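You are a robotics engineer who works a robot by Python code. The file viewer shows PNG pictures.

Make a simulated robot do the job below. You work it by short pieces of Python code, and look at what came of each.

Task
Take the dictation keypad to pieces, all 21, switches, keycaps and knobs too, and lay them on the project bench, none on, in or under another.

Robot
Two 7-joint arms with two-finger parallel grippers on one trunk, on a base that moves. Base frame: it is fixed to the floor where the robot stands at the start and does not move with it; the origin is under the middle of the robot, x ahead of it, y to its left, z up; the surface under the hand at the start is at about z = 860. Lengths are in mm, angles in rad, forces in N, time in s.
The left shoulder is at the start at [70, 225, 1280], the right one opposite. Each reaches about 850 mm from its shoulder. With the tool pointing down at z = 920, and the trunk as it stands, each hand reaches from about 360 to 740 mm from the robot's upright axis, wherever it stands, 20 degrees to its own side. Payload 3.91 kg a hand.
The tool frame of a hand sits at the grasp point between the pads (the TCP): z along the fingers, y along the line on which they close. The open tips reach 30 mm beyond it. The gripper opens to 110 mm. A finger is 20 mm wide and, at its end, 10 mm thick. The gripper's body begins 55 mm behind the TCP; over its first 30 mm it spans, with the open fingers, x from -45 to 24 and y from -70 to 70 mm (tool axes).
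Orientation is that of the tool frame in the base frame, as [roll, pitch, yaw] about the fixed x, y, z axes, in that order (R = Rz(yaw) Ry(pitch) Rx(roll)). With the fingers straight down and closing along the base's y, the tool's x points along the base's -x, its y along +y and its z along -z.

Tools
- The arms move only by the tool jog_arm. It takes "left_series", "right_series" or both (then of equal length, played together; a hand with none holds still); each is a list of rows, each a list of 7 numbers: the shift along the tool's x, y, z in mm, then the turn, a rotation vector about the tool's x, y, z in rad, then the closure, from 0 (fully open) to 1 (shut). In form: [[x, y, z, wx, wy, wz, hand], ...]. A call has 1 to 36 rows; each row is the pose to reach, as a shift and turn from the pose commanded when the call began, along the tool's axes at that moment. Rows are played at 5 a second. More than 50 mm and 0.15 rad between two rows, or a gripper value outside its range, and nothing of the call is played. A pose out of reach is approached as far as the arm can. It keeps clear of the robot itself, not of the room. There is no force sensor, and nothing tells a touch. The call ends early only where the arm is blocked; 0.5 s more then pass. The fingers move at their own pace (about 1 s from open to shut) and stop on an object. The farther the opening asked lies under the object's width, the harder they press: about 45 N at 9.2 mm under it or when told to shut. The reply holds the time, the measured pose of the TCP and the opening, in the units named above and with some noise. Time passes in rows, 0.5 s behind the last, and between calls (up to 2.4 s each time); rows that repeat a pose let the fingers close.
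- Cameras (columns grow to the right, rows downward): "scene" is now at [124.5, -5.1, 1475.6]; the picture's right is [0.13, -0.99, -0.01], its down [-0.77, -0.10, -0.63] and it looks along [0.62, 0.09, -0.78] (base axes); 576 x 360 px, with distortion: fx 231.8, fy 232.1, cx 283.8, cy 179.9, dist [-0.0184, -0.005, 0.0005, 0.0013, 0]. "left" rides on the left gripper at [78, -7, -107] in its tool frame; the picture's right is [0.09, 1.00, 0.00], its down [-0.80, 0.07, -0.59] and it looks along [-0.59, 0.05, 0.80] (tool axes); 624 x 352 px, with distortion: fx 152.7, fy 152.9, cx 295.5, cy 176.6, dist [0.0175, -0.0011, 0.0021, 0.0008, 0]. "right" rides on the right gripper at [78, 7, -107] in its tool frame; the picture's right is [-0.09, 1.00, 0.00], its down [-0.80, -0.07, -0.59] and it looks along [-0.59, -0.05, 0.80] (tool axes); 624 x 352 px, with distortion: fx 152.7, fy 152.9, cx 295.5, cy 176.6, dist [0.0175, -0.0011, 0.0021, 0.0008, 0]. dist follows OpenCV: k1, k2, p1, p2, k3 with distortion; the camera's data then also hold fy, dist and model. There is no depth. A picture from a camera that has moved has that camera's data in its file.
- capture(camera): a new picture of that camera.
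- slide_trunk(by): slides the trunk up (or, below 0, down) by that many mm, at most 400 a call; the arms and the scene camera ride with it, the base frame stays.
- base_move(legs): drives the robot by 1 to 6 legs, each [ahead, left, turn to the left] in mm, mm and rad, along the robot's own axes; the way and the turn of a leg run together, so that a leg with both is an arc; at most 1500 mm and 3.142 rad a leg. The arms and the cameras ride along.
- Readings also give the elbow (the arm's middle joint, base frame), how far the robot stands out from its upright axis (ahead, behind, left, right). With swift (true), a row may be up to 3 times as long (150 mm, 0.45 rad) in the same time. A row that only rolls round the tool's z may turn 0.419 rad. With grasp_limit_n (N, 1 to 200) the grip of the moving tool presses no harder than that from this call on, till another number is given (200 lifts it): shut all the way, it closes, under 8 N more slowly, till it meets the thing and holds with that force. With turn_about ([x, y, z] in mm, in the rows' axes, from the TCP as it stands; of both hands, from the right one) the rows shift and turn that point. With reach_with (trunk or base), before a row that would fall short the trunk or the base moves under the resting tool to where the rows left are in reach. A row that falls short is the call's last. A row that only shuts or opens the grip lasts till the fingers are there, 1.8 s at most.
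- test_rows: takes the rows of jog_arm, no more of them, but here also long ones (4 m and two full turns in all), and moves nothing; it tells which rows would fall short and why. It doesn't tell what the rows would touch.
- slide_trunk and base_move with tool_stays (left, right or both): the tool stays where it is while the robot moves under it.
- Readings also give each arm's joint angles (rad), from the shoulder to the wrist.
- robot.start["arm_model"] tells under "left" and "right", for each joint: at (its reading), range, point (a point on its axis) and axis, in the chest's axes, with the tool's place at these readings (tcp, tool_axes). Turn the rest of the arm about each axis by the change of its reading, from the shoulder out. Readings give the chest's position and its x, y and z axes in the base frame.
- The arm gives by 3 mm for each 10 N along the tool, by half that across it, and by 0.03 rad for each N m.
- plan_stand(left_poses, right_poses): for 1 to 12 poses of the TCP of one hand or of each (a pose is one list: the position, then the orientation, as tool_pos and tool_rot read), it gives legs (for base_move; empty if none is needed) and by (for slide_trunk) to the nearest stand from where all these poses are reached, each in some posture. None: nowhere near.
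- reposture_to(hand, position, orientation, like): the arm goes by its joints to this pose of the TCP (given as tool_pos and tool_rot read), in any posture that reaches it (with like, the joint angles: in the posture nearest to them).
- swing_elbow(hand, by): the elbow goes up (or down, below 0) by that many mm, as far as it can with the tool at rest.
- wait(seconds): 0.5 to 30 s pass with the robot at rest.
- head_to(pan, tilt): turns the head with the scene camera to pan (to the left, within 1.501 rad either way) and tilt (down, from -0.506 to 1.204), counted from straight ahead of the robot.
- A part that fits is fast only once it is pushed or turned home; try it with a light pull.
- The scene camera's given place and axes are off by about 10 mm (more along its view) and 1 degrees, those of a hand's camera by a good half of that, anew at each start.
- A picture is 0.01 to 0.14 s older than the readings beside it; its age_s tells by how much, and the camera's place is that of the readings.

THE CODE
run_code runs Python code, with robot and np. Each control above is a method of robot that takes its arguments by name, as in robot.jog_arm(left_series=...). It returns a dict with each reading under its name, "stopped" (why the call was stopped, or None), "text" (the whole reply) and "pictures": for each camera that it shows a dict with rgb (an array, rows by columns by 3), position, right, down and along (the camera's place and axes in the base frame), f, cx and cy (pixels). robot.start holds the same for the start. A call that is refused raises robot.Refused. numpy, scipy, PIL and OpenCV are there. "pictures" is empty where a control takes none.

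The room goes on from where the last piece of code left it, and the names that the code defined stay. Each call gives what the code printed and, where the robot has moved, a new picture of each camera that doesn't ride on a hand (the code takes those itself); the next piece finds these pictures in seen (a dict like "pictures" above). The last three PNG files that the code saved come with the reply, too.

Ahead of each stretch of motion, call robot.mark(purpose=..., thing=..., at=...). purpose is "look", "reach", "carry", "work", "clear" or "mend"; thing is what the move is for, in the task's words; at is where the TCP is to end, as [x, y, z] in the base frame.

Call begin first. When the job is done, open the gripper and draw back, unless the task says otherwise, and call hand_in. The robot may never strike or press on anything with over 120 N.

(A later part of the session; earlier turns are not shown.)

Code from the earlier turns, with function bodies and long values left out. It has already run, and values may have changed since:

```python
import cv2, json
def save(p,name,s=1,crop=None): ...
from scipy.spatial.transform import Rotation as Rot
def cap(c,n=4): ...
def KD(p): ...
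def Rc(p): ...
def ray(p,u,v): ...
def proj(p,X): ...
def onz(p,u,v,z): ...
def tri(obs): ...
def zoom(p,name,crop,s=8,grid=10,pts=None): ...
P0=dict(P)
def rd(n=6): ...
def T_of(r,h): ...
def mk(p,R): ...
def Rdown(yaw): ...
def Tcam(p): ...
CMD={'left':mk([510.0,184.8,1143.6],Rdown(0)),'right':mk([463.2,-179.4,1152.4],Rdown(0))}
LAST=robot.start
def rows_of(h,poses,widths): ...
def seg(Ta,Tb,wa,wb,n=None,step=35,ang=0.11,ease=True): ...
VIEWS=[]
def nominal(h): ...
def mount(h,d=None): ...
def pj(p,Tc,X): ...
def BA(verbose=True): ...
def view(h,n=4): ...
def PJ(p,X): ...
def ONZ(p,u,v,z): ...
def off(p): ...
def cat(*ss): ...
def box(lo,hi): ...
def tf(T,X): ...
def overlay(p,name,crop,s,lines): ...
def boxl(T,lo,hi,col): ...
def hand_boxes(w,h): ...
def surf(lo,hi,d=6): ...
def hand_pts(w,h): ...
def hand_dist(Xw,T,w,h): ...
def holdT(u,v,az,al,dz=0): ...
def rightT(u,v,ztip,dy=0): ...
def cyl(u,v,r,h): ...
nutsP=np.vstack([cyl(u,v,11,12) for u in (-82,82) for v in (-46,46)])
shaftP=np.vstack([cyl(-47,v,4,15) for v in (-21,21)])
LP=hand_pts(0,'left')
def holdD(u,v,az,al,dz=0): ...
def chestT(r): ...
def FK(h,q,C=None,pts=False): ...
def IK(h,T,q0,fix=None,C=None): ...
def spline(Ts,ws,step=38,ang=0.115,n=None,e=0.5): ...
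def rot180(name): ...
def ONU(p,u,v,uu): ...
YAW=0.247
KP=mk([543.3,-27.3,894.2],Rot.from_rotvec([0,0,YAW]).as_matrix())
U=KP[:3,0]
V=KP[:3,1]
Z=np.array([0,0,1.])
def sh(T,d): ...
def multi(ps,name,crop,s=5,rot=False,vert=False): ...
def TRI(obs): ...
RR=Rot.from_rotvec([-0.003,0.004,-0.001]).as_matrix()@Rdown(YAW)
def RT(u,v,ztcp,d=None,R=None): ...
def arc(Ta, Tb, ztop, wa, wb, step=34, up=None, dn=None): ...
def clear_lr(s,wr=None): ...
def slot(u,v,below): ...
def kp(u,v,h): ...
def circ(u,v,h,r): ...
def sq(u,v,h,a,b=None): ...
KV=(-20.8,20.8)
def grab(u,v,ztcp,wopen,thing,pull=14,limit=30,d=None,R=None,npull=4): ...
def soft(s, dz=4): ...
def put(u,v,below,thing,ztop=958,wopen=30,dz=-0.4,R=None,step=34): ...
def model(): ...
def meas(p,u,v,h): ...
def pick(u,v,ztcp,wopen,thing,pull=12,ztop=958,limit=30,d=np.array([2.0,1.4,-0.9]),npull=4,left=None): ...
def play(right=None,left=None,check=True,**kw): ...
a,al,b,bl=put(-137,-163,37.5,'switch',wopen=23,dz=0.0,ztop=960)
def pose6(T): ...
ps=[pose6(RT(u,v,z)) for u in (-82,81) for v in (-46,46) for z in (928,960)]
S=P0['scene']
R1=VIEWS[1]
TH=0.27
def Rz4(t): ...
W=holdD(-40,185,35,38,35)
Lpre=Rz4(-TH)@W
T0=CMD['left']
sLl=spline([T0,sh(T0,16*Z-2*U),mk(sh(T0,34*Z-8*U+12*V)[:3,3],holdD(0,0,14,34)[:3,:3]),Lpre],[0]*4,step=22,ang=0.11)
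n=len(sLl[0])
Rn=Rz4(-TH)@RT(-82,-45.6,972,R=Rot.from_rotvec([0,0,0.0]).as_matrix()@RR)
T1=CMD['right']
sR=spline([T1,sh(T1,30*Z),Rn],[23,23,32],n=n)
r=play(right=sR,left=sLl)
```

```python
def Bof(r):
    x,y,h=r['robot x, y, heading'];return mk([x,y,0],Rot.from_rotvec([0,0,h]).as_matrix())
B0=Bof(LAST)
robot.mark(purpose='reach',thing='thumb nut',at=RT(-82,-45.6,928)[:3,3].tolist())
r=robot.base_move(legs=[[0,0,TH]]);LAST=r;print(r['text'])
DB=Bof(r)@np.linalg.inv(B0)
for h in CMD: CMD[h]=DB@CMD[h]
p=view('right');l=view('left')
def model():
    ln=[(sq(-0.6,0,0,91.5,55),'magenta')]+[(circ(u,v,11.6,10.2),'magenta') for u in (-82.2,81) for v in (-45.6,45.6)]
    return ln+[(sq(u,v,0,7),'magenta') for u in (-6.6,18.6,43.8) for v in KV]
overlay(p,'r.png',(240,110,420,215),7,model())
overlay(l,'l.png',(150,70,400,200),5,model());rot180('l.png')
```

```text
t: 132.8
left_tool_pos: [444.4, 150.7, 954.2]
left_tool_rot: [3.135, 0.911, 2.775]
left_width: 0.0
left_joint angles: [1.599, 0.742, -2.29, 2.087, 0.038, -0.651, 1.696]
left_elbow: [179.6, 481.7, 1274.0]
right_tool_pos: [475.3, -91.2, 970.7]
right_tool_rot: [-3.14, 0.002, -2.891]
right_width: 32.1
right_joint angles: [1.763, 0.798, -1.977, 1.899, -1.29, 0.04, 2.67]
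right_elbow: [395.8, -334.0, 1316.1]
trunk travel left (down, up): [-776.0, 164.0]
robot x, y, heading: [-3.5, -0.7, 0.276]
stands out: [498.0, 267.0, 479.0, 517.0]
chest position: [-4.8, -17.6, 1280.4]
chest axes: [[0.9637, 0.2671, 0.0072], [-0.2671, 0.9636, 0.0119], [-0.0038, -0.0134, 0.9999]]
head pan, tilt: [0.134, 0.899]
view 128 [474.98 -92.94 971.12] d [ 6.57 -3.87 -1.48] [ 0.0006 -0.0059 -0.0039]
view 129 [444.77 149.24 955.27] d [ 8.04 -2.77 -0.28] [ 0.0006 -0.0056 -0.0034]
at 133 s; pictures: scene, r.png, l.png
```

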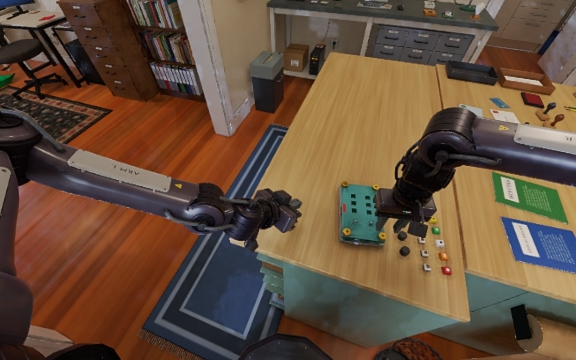

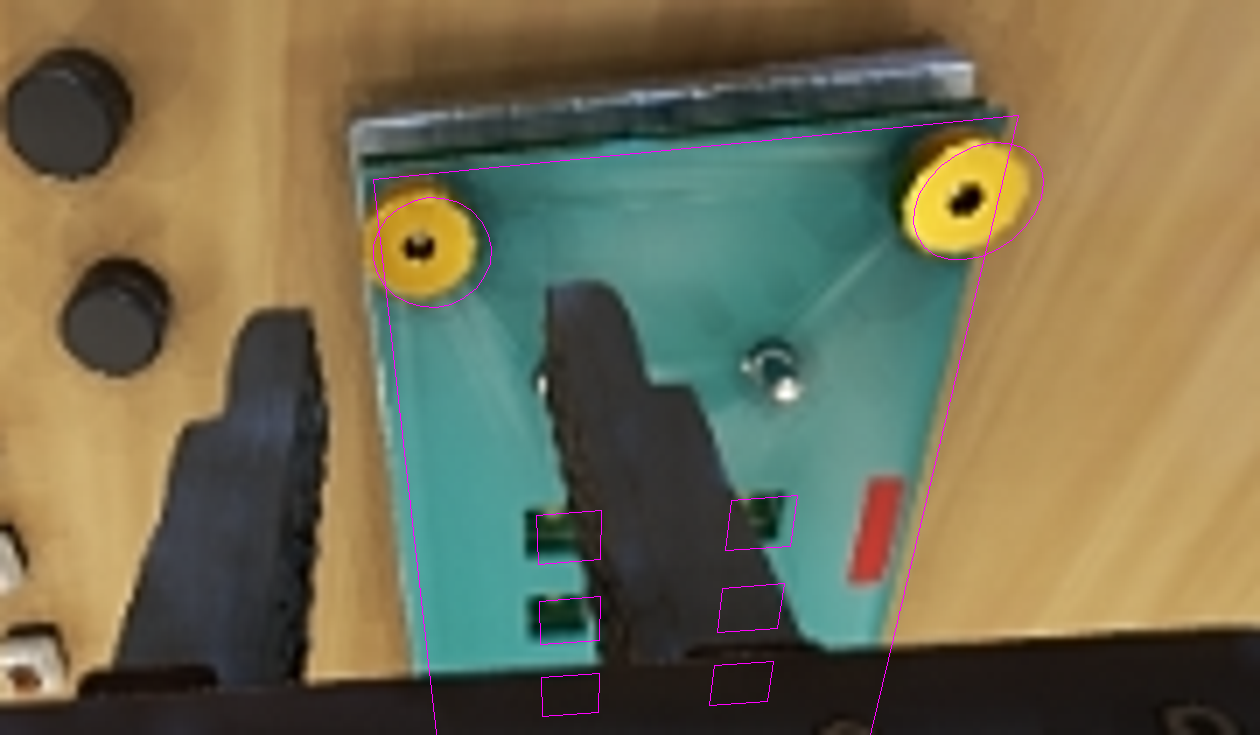

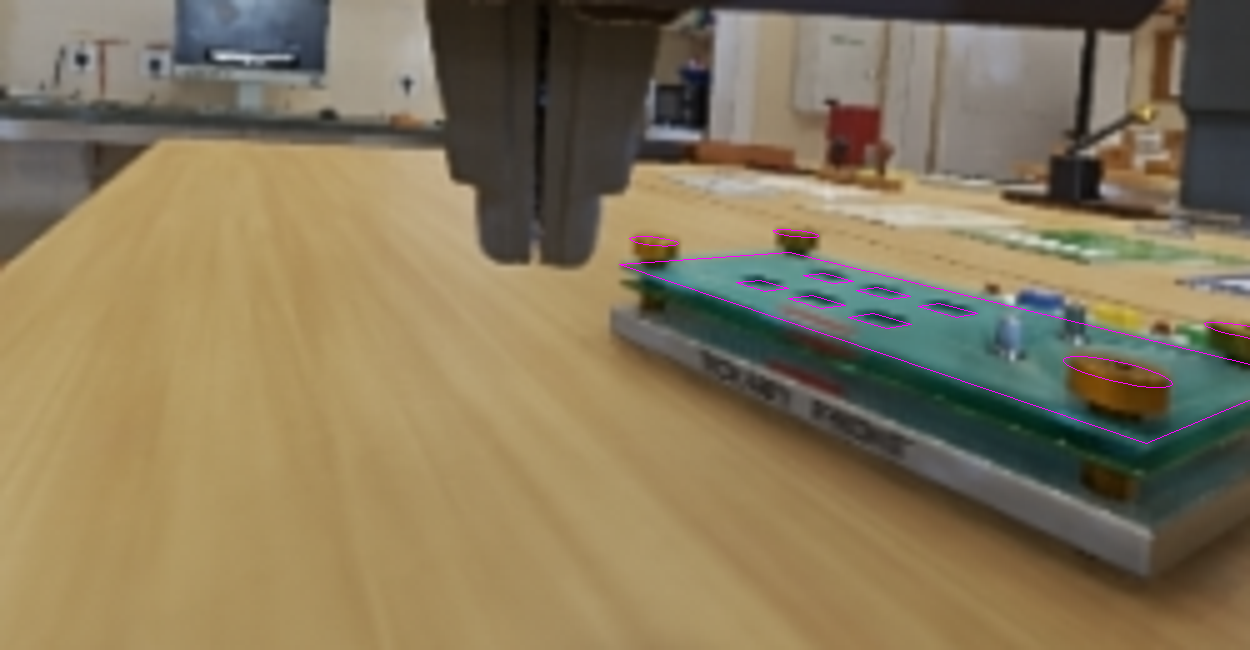

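```python
Bc=mk([1.3,-1.5,0],np.eye(3))
for h in CMD: CMD[h]=Bc@Rz4(0.2715)@np.linalg.inv(Bc)@np.linalg.inv(DB)@CMD[h]
def intool(p,u,v,zt):
    M=mount(p['hand']);K,D=KD(p);x=cv2.undistortPoints(np.array([[[u,v]]],float),K,D)[0,0];d=M[:3,:3]@[x[0],x[1],1]
    return M[:3,3]+d*(zt-M[2,3])/d[2]
def nutfit(p,zt,r0=10.2,guess=(0,0)):
    # centre of the nut's top face in the tool frame, from the dark bore
    uv=pj(p,mount(p['hand']),np.array([*guess,zt],float))[0]
    im=p['rgb'].astype(float);x,y=int(round(uv[0])),int(round(uv[1]));R=7
    w=im[y-R:y+R+1,x-R:x+R+1];yel=w[...,0]-w[...,2]
    m=(yel<0.5*np.percentile(yel,75)).astype(np.uint8)
    n,lab,st,cen=cv2.connectedComponentsWithStats(m,connectivity=4)
    k=min(range(1,n),key=lambda i:np.hypot(*(cen[i]-R))+(100 if st[i,4]<6 else 0))
    c=cen[k]+[x-R,y-R];return c,intool(p,*c,zt),st[k,4]
c,X,ar=nutfit(p,970.9-905.8);print(c,X,ar,CMD['right'][:3,3])
def yawT(T,a): return mk(T[:3,3],Rot.from_rotvec([0,0,a]).as_matrix()@T[:3,:3])
T0=CMD['right']
Tn=sh(T0,T0[:3,:3]@[X[0],X[1],0]);Tn[2,3]=927.7+1.2
Tn=mk(Tn[:3,3],Rot.from_rotvec([0,0,-0.25]).as_matrix()@Rdown(YAW))
r=play(right=seg(T0,Tn,32,31,n=4))
print([x for x in r['text'].split('\n') if 'right joints allow' in x])
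p=view('right');l=view('left')
c,X,ar=nutfit(p,21.9);print(c,X,ar)
def tcirc(p,x,y,zt,r): return tf(p['Tt'],[[x+r*np.cos(t),y+r*np.sin(t),zt] for t in np.linspace(0,2*np.pi,33)])
overlay(p,'r.png',(265,125,345,200),12,[(tcirc(p,0,0,21.9,10.2),'magenta'),(tcirc(p,0,0,21.9,3),'magenta')])
zoom(l,'l.png',(100,90,220,160),9);rot180('l.png')
```

```text
[299.36363636 144.90909091] [ 1.51111056 -0.64831443 65.1       ] 11 [472.72166959 -92.4587983  972.6       ]
right t 134.0 pos [472.7, -90.4, 925.9] err [ 1.3  3.1 -3. ] rerr [ 0.001 -0.003  0.001] w 32.1 q [1.648, 0.787, -1.983, 1.852, -1.223, -0.047, 2.887]
["right joints allow a turn about the tool's z of: [0.175, -5.934]"]
view 130 [473.98 -92.13 925.43] d [ 2.56  1.33 -3.47] [ 0.0028 -0.0045  0.0029]
view 131 [445.   150.51 955.27] d [ 2.63  1.72 -0.28] [-0.0004 -0.0045  0.0004]
[299.58823529 165.64705882] [-1.09051871 -1.61347767 21.9       ] 17
at 134 s; pictures: scene, r.png, l.png
```

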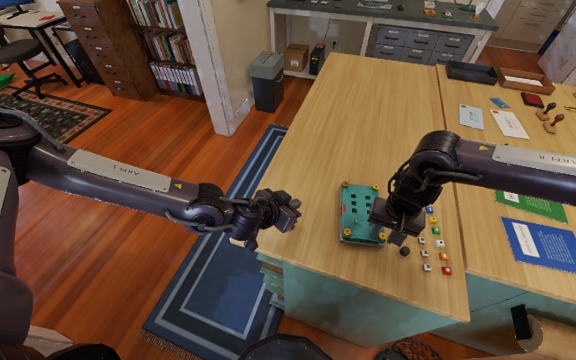

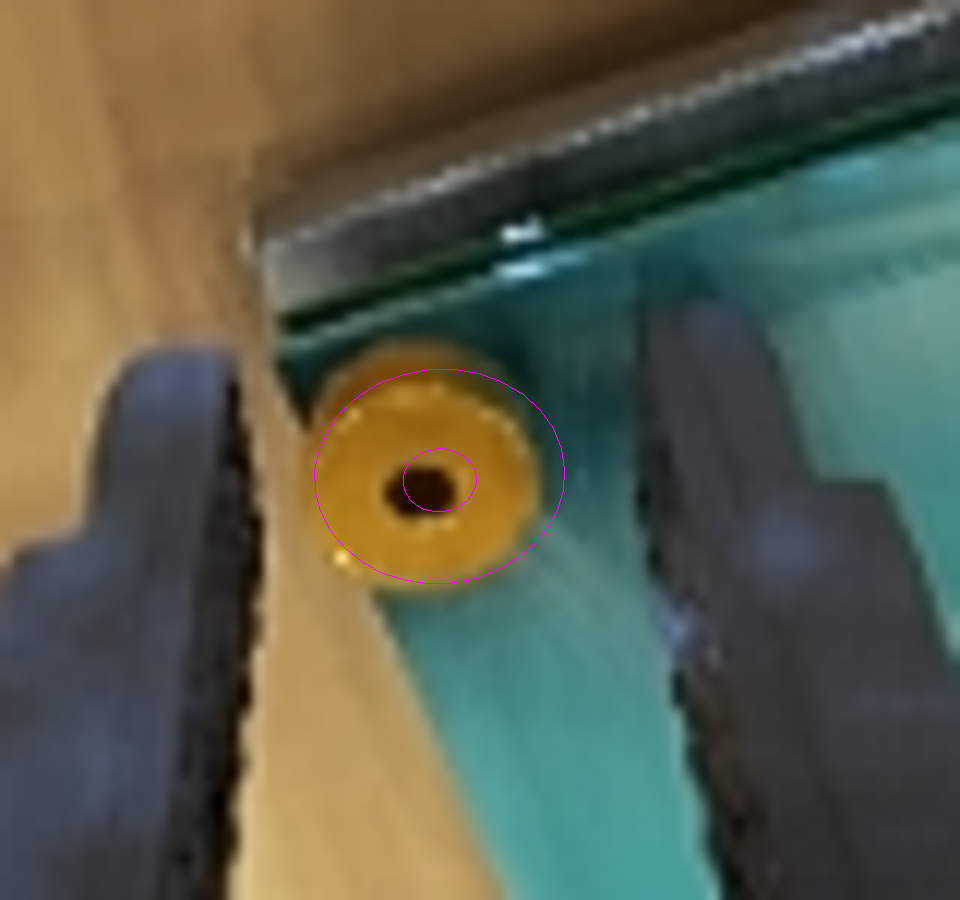

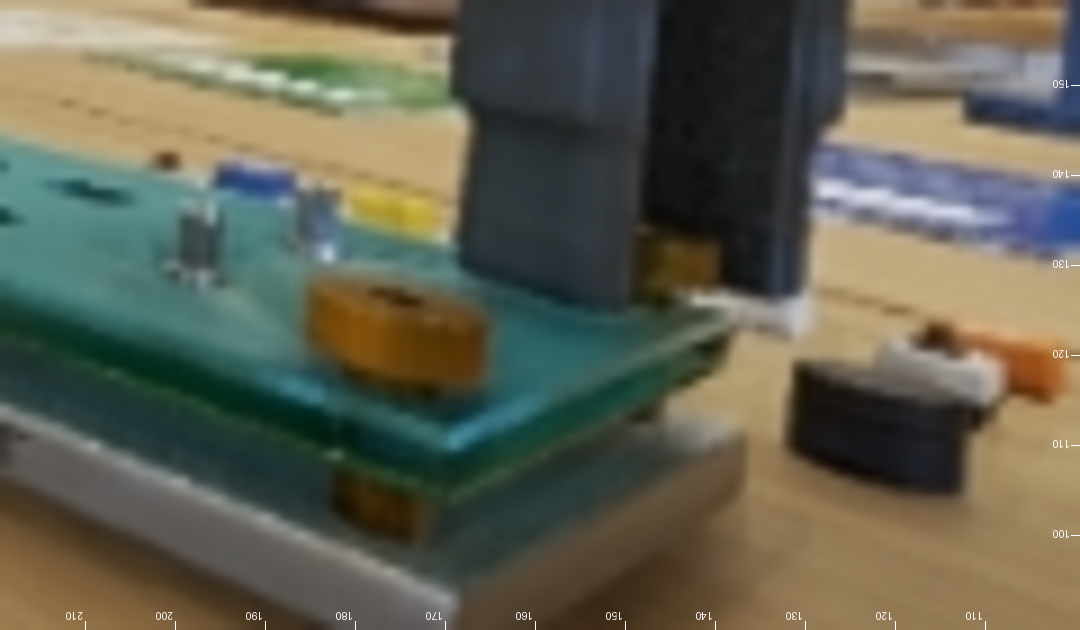

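```python
T0=CMD['right']
Tn=sh(T0,T0[:3,:3]@[0.1,-1.5,0]+1.6*Z)
r=play(right=([Tn,Tn],[32,0]),grasp_limit_n=30)
g=view('right');gl=view('left')
def turn(a,rise,w,n=None,tail=None,**kw):
    T0=CMD['right'];n=n or int(np.ceil(abs(a)/0.405))
    Ts=[sh(yawT(T0,a*i/n),rise*i/n*Z) for i in range(1,n+1)]
    s=(Ts,[w]*n)
    if tail: s=cat(s,tail(Ts[-1]))
    return play(right=s,**kw)
robot.mark(purpose='work',thing='thumb nut',at=Tn[:3,3].tolist())
r=turn(1.5,0.3,0,n=5)
p=view('right');l=view('left')
multi([g,p],'r.png',(250,110,360,210),6)
multi([gl,l],'l.png',(100,90,300,160),6,True,True)
print(nutfit(g,21.5),nutfit(p,21.5))
```

```text
right t 135.5 pos [472.9, -92.5, 927.8] err [ 1.6  2.5 -2.7] rerr [ 0.002 -0.008  0.   ] w 18.1 q [1.651, 0.794, -1.981, 1.861, -1.227, -0.052, 2.89]
view 132 [474.4  -93.34 927.83] d [ 3.09  1.61 -2.67] [ 0.0022 -0.0095  0.0011]
view 133 [445.09 150.3  955.26] d [ 2.73  1.51 -0.29] [-0.0004 -0.0044  0.0003]
right t 137.1 pos [473.2, -92.1, 928.0] err [ 1.9  2.9 -2.8] rerr [-0.001 -0.008  0.006] w 17.7 q [1.78, 0.744, -2.155, 1.878, -1.117, 0.012, 1.429]
view 134 [474.41 -92.49 927.34] d [ 3.1   2.47 -3.46] [ 0.0006 -0.0075  0.0045]
view 135 [445.11 150.35 955.36] d [ 2.74  1.56 -0.19] [-0.0004 -0.0044  0.0006]
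(array([301.5, 164. ]), array([ 0.83221653,  0.4130538 , 21.5       ]), np.int32(12)) (array([301.21428571, 163.35714286]), array([ 1.58365692,  0.19445258, 21.5       ]), np.int32(14))
at 137 s; pictures: scene, r.png, l.png
```

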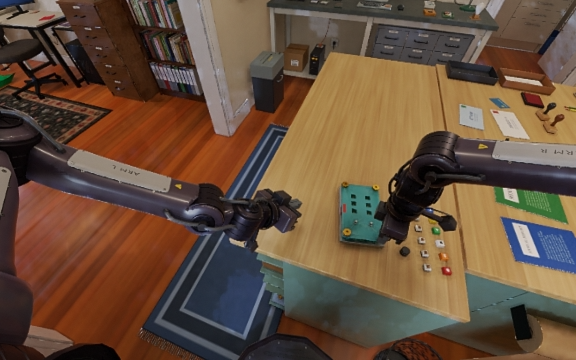

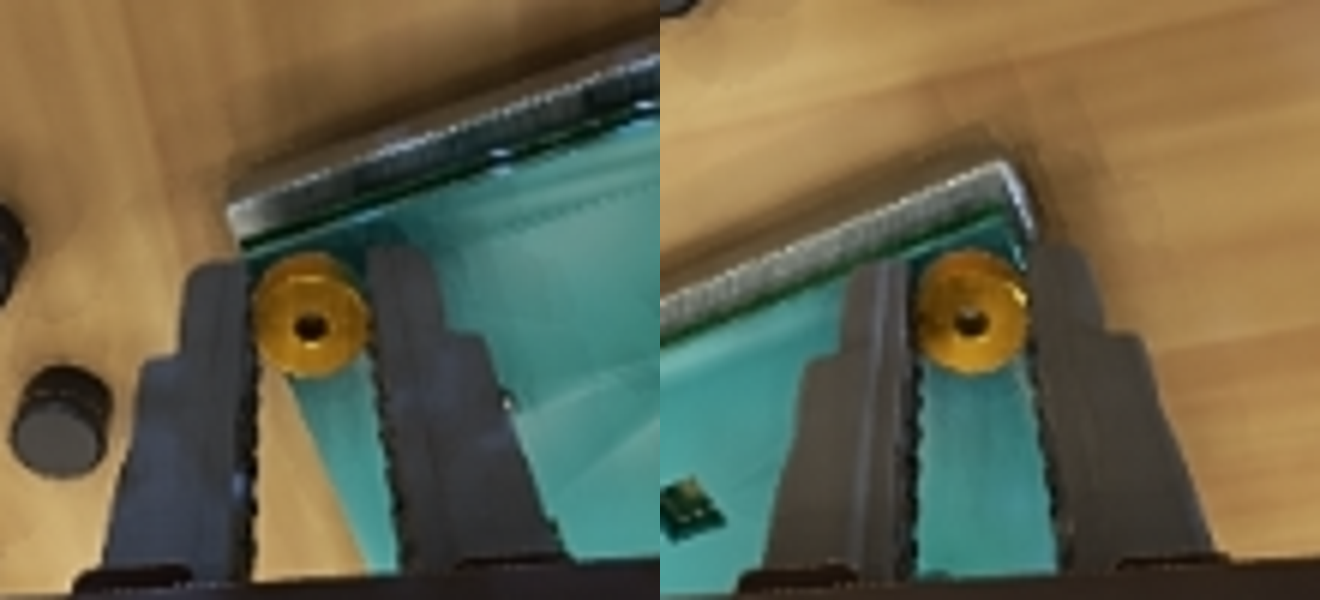

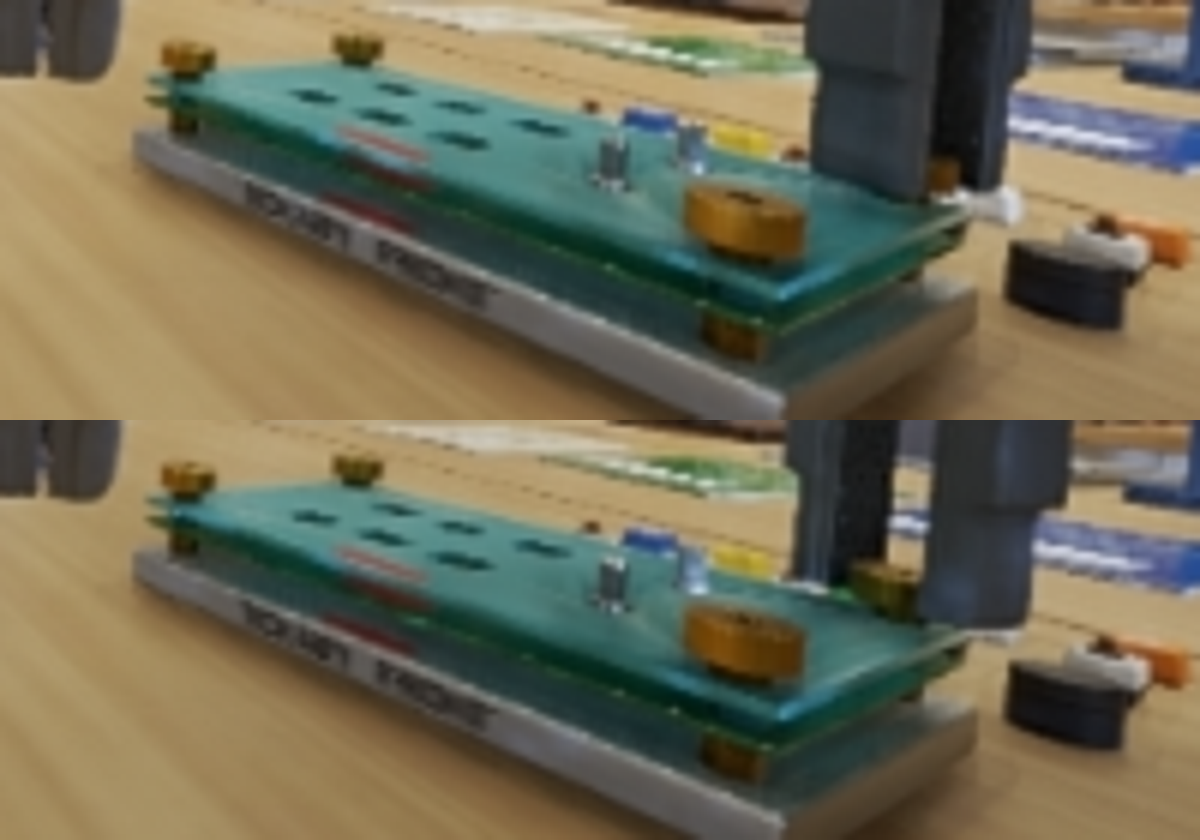

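```python
def rows_of(h,poses,widths):
    T0=CMD[h];Ti=np.linalg.inv(T0);rows=[];prev=np.zeros(3)
    for T,w in zip(poses,widths):
        D=Ti@T;rv=Rot.from_matrix(D[:3,:3]).as_rotvec();a=np.linalg.norm(rv)
        if a>1e-6:
            rv=min([rv,rv*(a-2*np.pi)/a],key=lambda x:np.linalg.norm(x-prev))
        prev=rv
        rows.append([*map(float,D[:3,3]),*map(float,rv),float(np.clip(1-w/110,0,1))])
    return rows
r=turn(4.3,1.4,0)
print([x for x in r['text'].split('\n') if 'right joints allow' in x])
p2=view('right');l2=view('left')
multi([g,p2],'r.png',(250,110,360,210),6)
multi([gl,l2],'l.png',(110,100,230,150),10,True,True)
print(nutfit(p2,21.5))
```

```text
right t 139.6 pos [473.2, -89.6, 928.9] err [ 1.9  5.4 -3.3] rerr [ 0.003 -0.005  0.003] w 17.7 q [1.866, 0.7, -2.269, 1.89, -1.037, 0.058, -2.831]
["right joints allow a turn about the tool's z of: [5.934, -0.175]"]
view 136 [473.32 -92.71 928.46] d [ 2.01  2.25 -3.74] [ 0.0022 -0.0053  0.002 ]
view 137 [445.   150.33 955.22] d [ 2.64  1.55 -0.33] [-0.0005 -0.004   0.0005]
(array([301.38461538, 163.61538462]), array([ 1.27673319,  0.33585448, 21.5       ]), np.int32(13))
at 140 s; pictures: scene, r.png, l.png
```

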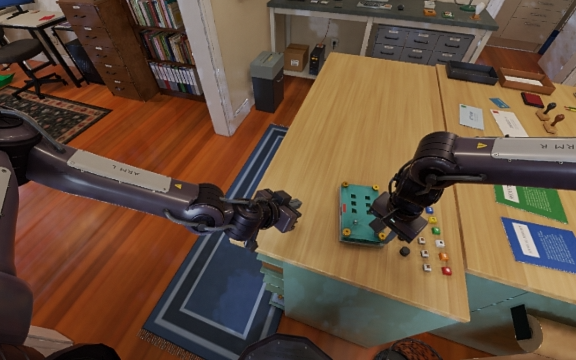

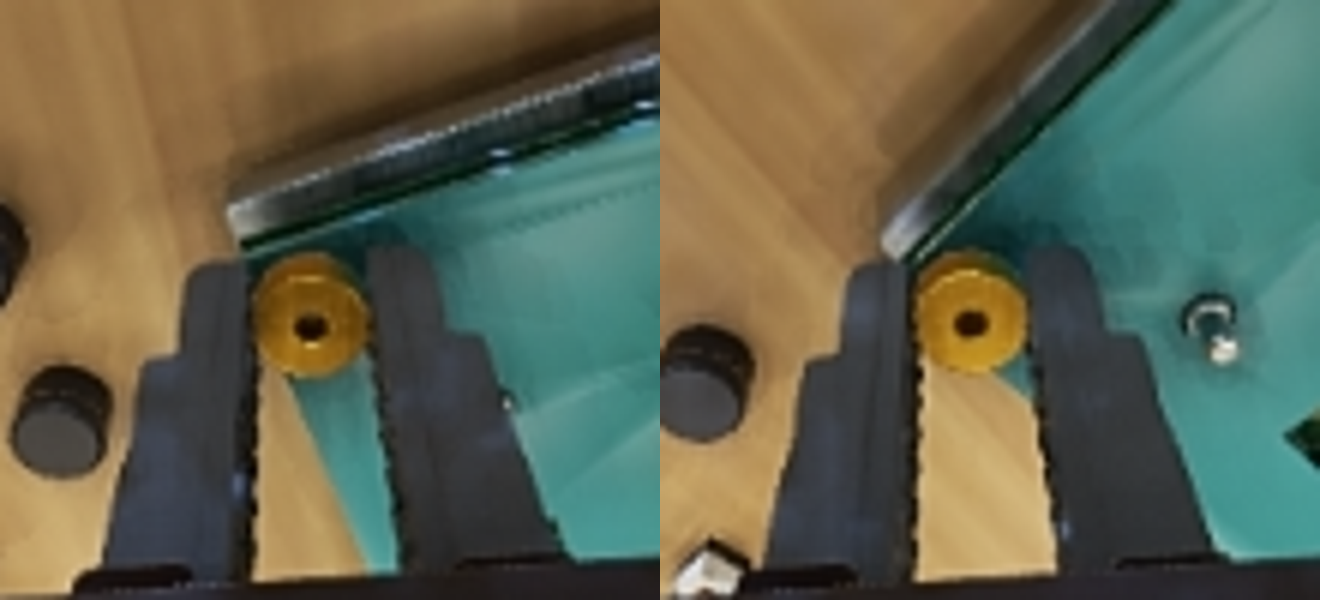

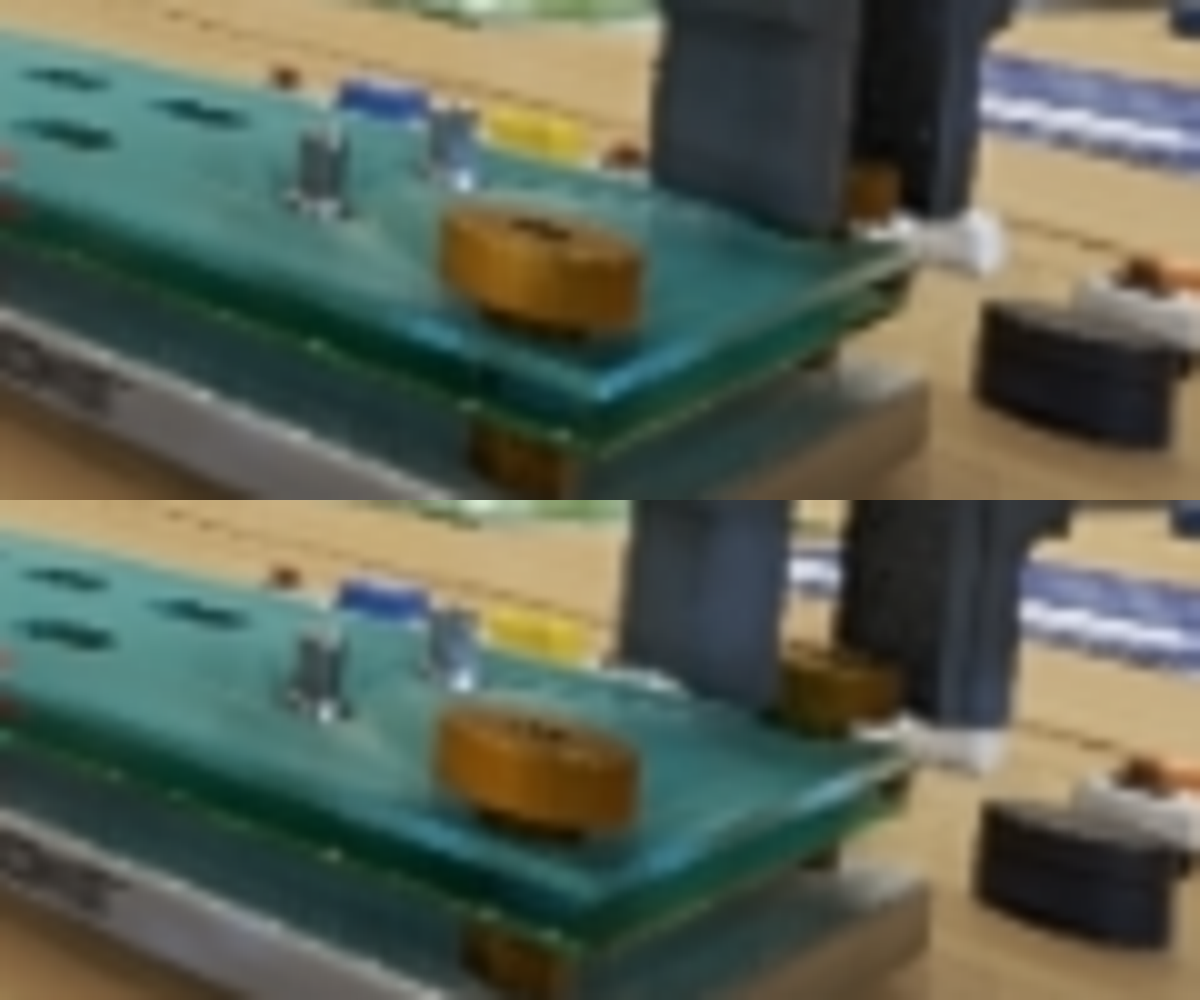

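```python
def shift(a,b,crop):
    A,B=[cv2.cvtColor(q['rgb'],cv2.COLOR_RGB2GRAY).astype(np.float32) for q in (a,b)]
    x0,y0,x1,y1=crop;w=np.array([[1,0,x0],[0,1,y0]],np.float32)
    try: _,w=cv2.findTransformECC(A[y0:y1,x0:x1],B,w,cv2.MOTION_TRANSLATION,(3,60,1e-5),None,1)
    except Exception as e: return None
    return (w[:,2]-[x0,y0]).round(2)
CR={'NRcorner':(134,105,150,121),'NLnut':(164,113,188,131),'far':(262,128,282,156),'knob':(110,102,134,122)}
def shifts(a,b): print({k:shift(a,b,c) for k,c in CR.items()})
shifts(gl,l2)
r=play(right=seg(CMD['right'],sh(CMD['right'],2.5*Z),0,0,n=2))
p3=view('right');l3=view('left',6)
shifts(l2,l3)
multi([p2,p3],'r.png',(250,110,360,210),6)
multi([l2,l3],'l.png',(110,100,230,150),10,True,True)
```

```text
{'NRcorner': array([-0.17, -0.06]), 'NLnut': array([ 0.52, -0.02]), 'far': array([0.03, 0.03]), 'knob': array([0.01, 0.06])}
right t 140.3 pos [472.9, -91.5, 929.6] err [ 1.6  3.5 -5.1] rerr [ 0.003 -0.005  0.003] w 17.7 q [1.869, 0.702, -2.267, 1.894, -1.038, 0.061, -2.829]
view 138 [473.29 -92.93 931.6 ] d [ 1.98  2.02 -3.1 ] [ 0.0031 -0.0051  0.0017]
view 139 [445.31 150.44 955.21] d [ 2.94  1.65 -0.34] [-0.0006 -0.0039  0.0006]
{'NRcorner': array([-0.29,  0.82]), 'NLnut': array([0.09, 0.7 ]), 'far': array([ 0.04, -0.02]), 'knob': array([-0.2 , -0.08])}
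at 140 s; pictures: scene, r.png, l.png
```

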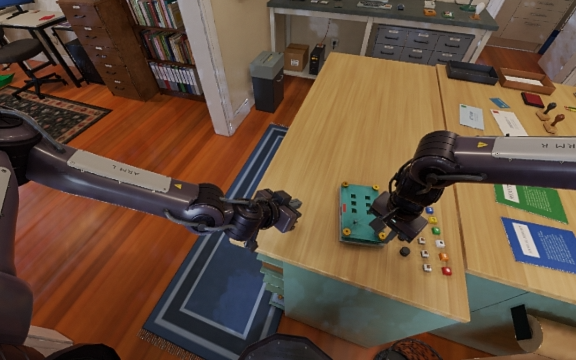

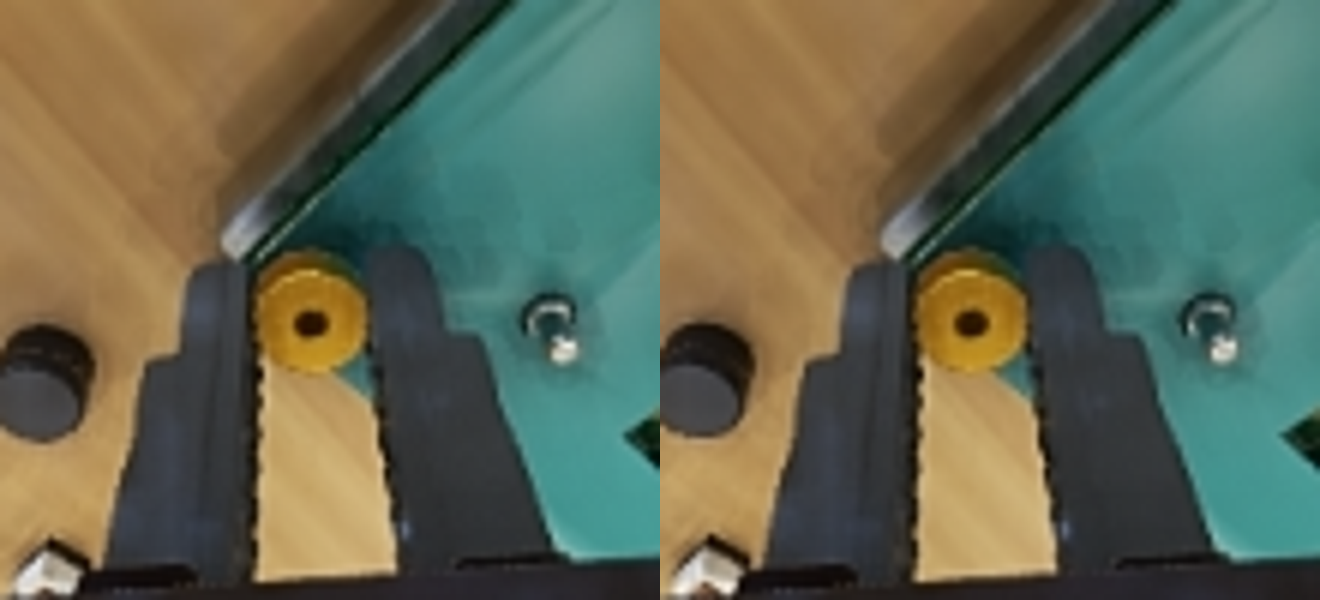

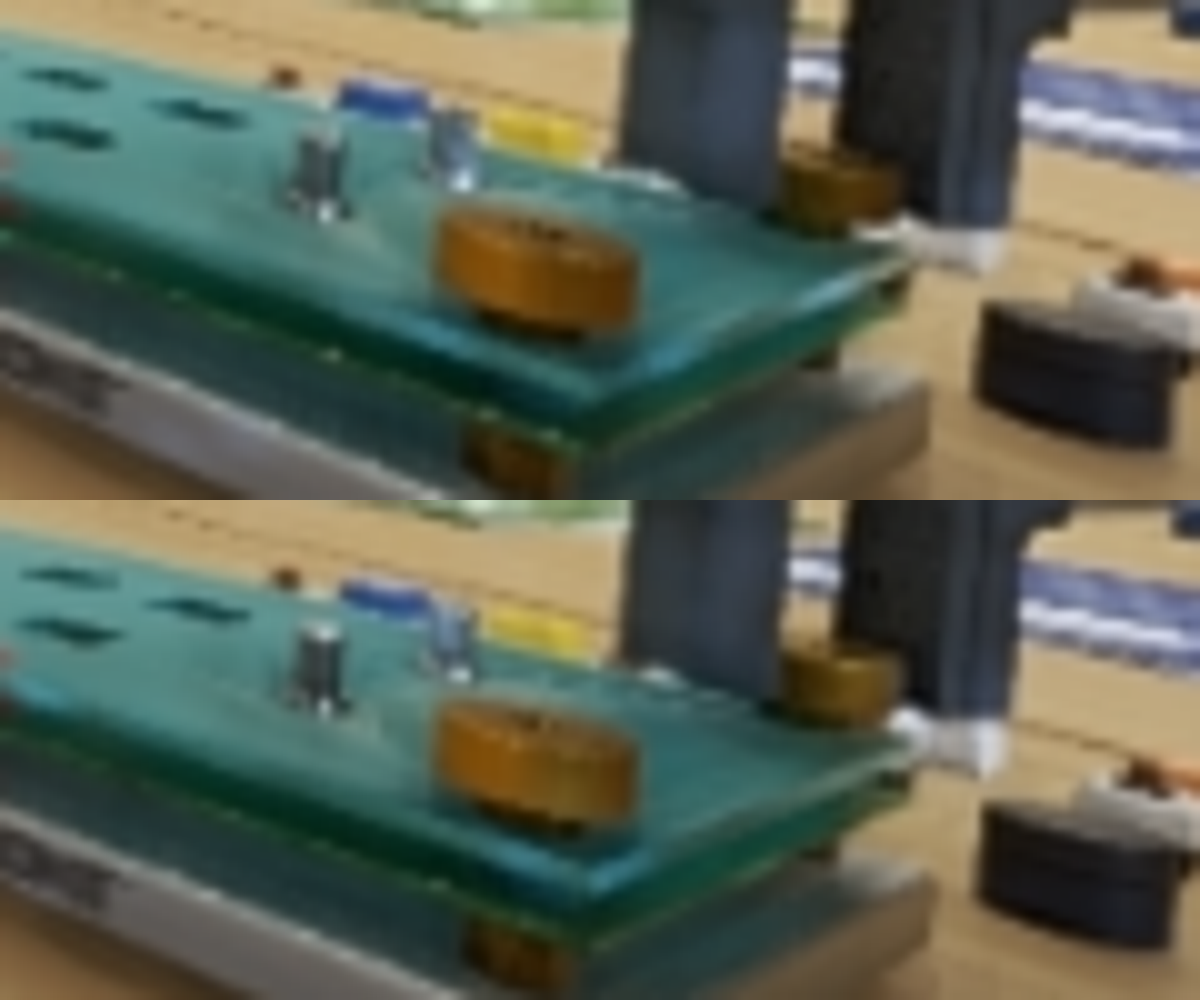

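```python
def stroke(down,rise,pull,A=5.78,w=26):
    T0=CMD['right'];Td=sh(T0,-down*Z);n=int(np.ceil(A/0.415))
    s=cat(([Td,Td],[0,w]),([yawT(Td,-A*i/n) for i in range(1,n+1)],[w]*n))
    s=cat(s,([s[0][-1]],[0]))
    r=play(right=s)
    if r['stopped']: raise Exception('stop')
    g=view('right',2);gl=view('left',4)
    T1=CMD['right']
    Ts=[sh(yawT(T1,A*i/n),(rise*i/n+pull*max(0,i-n+3)/3)*Z) for i in range(1,n+1)]
    r=play(right=(Ts,[0]*n))
    p=view('right',2);l=view('left',4)
    shifts(gl,l);print(nutfit(g,21.5),nutfit(p,21.5))
    return g,gl,p,l
g2,gl2,p,l=stroke(2.7,0.9,2.4)
multi([g,g2,p],'r.png',(260,120,350,200),6)
multi([gl,gl2,l],'l.png',(110,100,230,150),8,True,True)
```

```text
right t 145.0 pos [472.5, -91.8, 929.1] err [ 1.2  3.2 -2.9] rerr [ 0.003 -0.001  0.007] w 18.7 q [1.543, 0.822, -1.831, 1.845, -1.316, -0.094, 2.833]
view 140 [472.77 -92.11 928.57] d [ 1.46  2.85 -3.43] [ 0.0019 -0.0023  0.0049]
view 141 [444.51 150.44 955.39] d [ 2.14  1.65 -0.16] [-0.0008 -0.0045  0.0006]
right t 148.4 pos [473.5, -91.9, 931.9] err [ 2.2  3.1 -3.4] rerr [ 0.002 -0.008  0.004] w 17.4 q [1.854, 0.709, -2.248, 1.89, -1.052, 0.051, -2.836]
view 142 [474.36 -91.82 931.7 ] d [ 3.04  3.14 -3.6 ] [ 0.0024 -0.0076  0.0016]
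view 143 [445.11 150.26 955.32] d [ 2.75  1.47 -0.23] [-0.0005 -0.004   0.0008]
{'NRcorner': array([-0.51,  0.06]), 'NLnut': array([-0.02,  0.17]), 'far': array([-0.07,  0.11]), 'knob': array([-0.42,  0.1 ])}
(array([301.5, 163.5]), array([ 1.3947508,  0.4577573, 21.5      ]), np.int32(12)) (array([301.28571429, 162.5       ]), array([ 2.53381161,  0.34031155, 21.5       ]), np.int32(14))
at 148 s; pictures: scene, r.png, l.png
```

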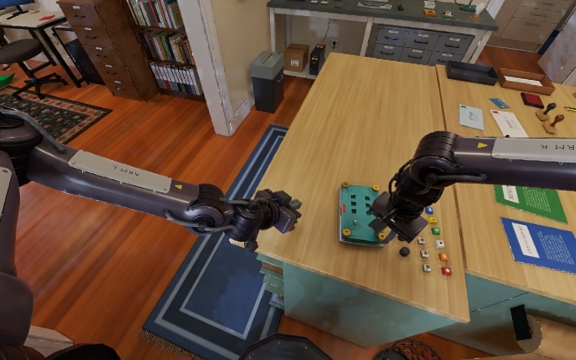

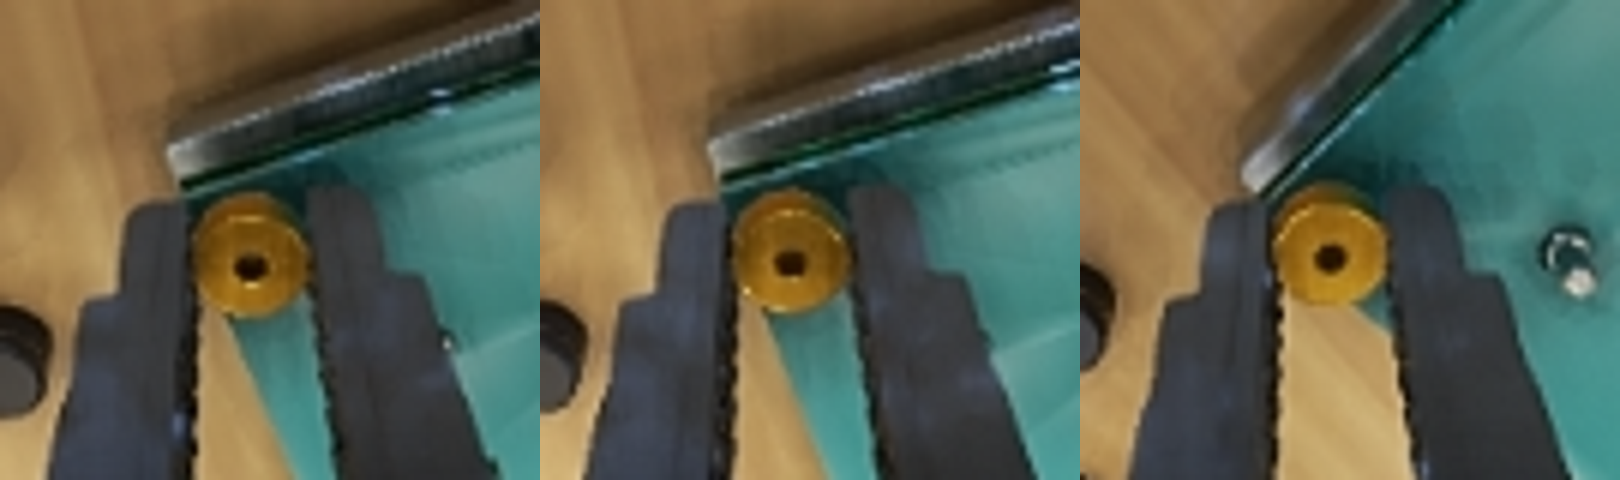

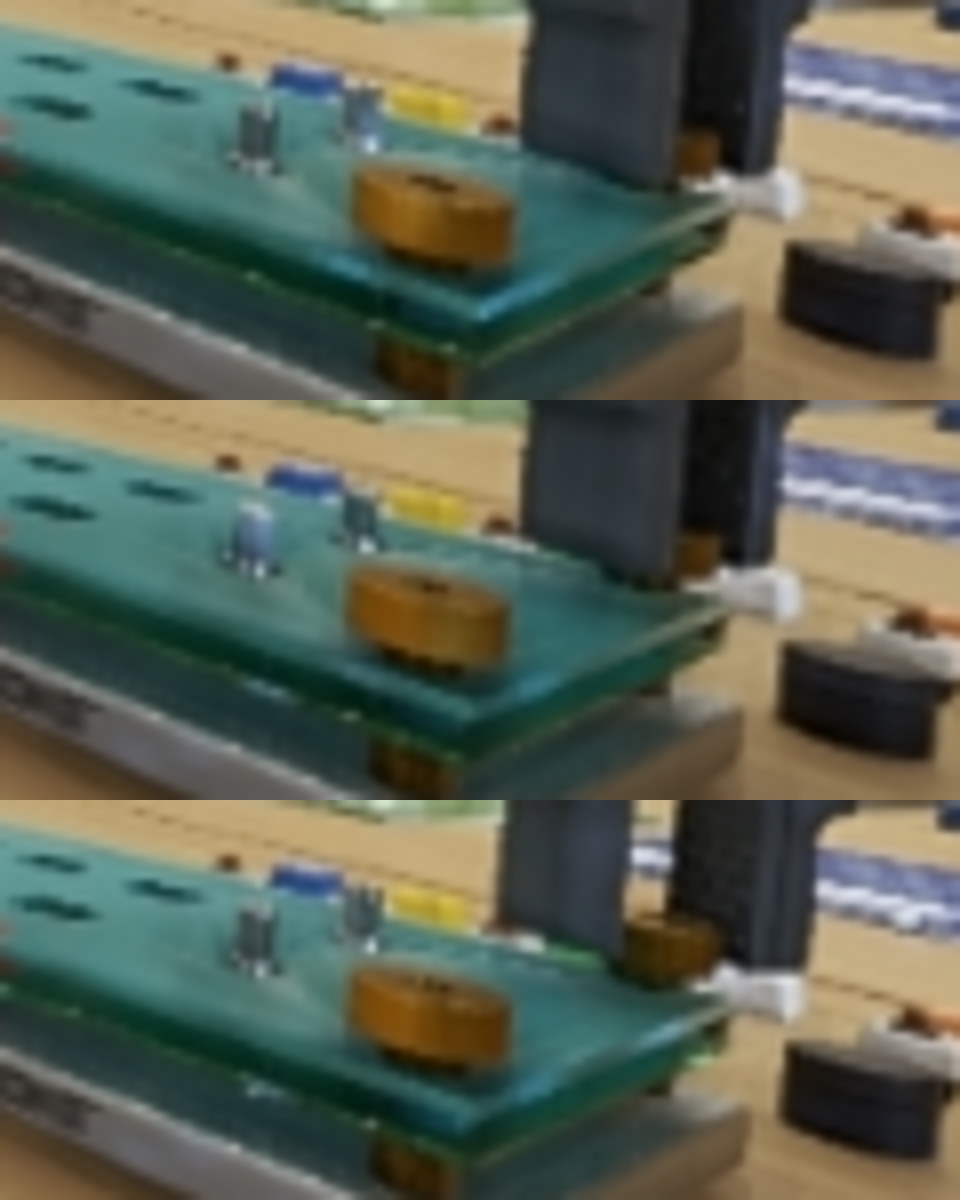

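```python
lA=VIEWS[129];l_now=view('left',12)
def br(p,g=0.6): q=dict(p);q['rgb']=(255*(p['rgb']/255.)**g).astype(np.uint8);return q
multi([br(x) for x in (lA,l2,l3,l_now)],'l.png',(132,116,160,142),14,True,False)
p_now=view('right',10)
multi([br(x,.7) for x in (g,p2,g2,p_now)],'r.png',(286,146,316,178),13)
for q in (lA,l2,l3,l_now):
    im=q['rgb'].astype(float);print(((im[122:140,143:149,2]).mean(1)).round(0))
```

```text
view 144 [445.11 150.26 955.32] d [ 2.75  1.47 -0.23] [-0.0005 -0.004   0.0008]
view 145 [474.36 -91.82 931.7 ] d [ 3.04  3.14 -3.6 ] [ 0.0024 -0.0076  0.0016]
[102.  94.  82.  68.  50.  41.  34.  23.  18.  18.  45.  77.  84. 114. 120. 122. 132. 136.]
[104.  73.  60.  60.  51.  34.  16.  11.   7.   8.  21.  28.  27.  40.  51.  58.  65.  74.]
[91. 76. 60. 53. 47. 20. 16. 21. 18. 15. 18. 37. 25. 31. 36. 50. 59. 63.]
[102.  72.  61.  60.  44.  27.  12.  10.   8.   6.   9.  28.  36.  25.  42.  53.  65.  66.]
at 148 s; pictures: l.png, r.png
```

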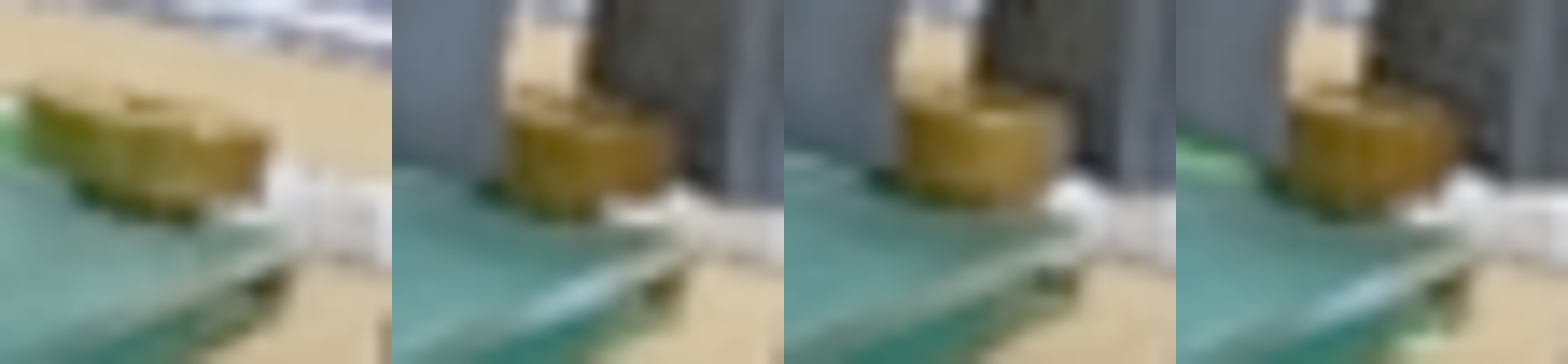

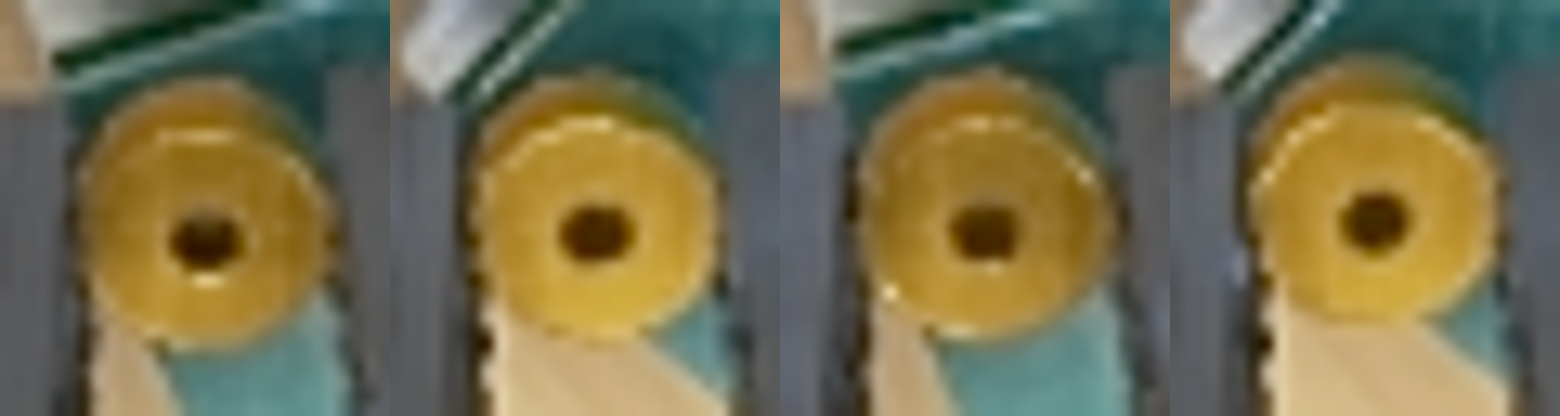

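```python
def stroke(down,rise,pull,A=5.78,w=26,down2=0,limit=200):
    T0=CMD['right'];Td=sh(T0,-down*Z);n=int(np.ceil(A/0.415))
    s=cat(([Td],[0]) if down else ([],[]),([Td],[w]),([sh(yawT(Td,-A*i/n),-down2*i/n*Z) for i in range(1,n+1)],[w]*n))
    s=cat(s,([s[0][-1]],[0]))
    r=play(right=s,grasp_limit_n=limit)
    if r['stopped']: raise Exception('stop')
    g=view('right',4);gl=view('left',4)
    T1=CMD['right']
    Ts=[sh(yawT(T1,A*i/n),rise*i/n*Z) for i in range(1,n+1)]
    r=play(right=(Ts,[0]*n))
    p=view('right',4);l=view('left',8)
    shifts(gl,l);print(nutfit(g,21.5),nutfit(p,21.5))
    return g,gl,p,l
g3,gl3,p4,l4=stroke(0.8,0.7,0,down2=2.0)
multi([br(x) for x in (lA,l2,l_now,l4)],'l.png',(132,116,160,142),14,True,False)
multi([br(x,.7) for x in (g,g3,p2,p4)],'r.png',(286,146,316,178),13)
```

```text
right t 153.1 pos [472.4, -91.3, 929.6] err [ 1.1  3.7 -2.9] rerr [ 0.004 -0.009 -0.   ] w 18.6 q [1.543, 0.827, -1.822, 1.854, -1.321, -0.101, 2.843]
view 146 [473.78 -93.11 930.21] d [ 2.47  1.85 -2.29] [ 0.0028 -0.0092 -0.0013]
view 147 [445.01 150.55 955.78] d [2.64 1.76 0.23] [-0.0006 -0.0045  0.0006]
right t 156.4 pos [474.0, -91.4, 932.0] err [ 2.7  3.6 -1.2] rerr [-0.004 -0.006  0.01 ] w 18.6 q [1.85, 0.71, -2.239, 1.887, -1.061, 0.054, -2.845]
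view 148 [474.8  -93.83 931.51] d [ 3.49  1.13 -1.69] [-0.0012 -0.0055  0.0057]
view 149 [444.89 150.3  955.66] d [2.53 1.51 0.11] [-0.0006 -0.0043  0.0003]
{'NRcorner': array([0.2 , 0.24]), 'NLnut': array([0.7 , 0.27]), 'far': array([0.19, 0.03]), 'knob': array([0.26, 0.15])}
(array([301.38461538, 163.38461538]), array([ 1.53578076,  0.3565539 , 21.5       ]), np.int32(13)) (array([301.38461538, 163.38461538]), array([ 1.53578076,  0.3565539 , 21.5       ]), np.int32(13))
at 156 s; pictures: scene, l.png, r.png
```

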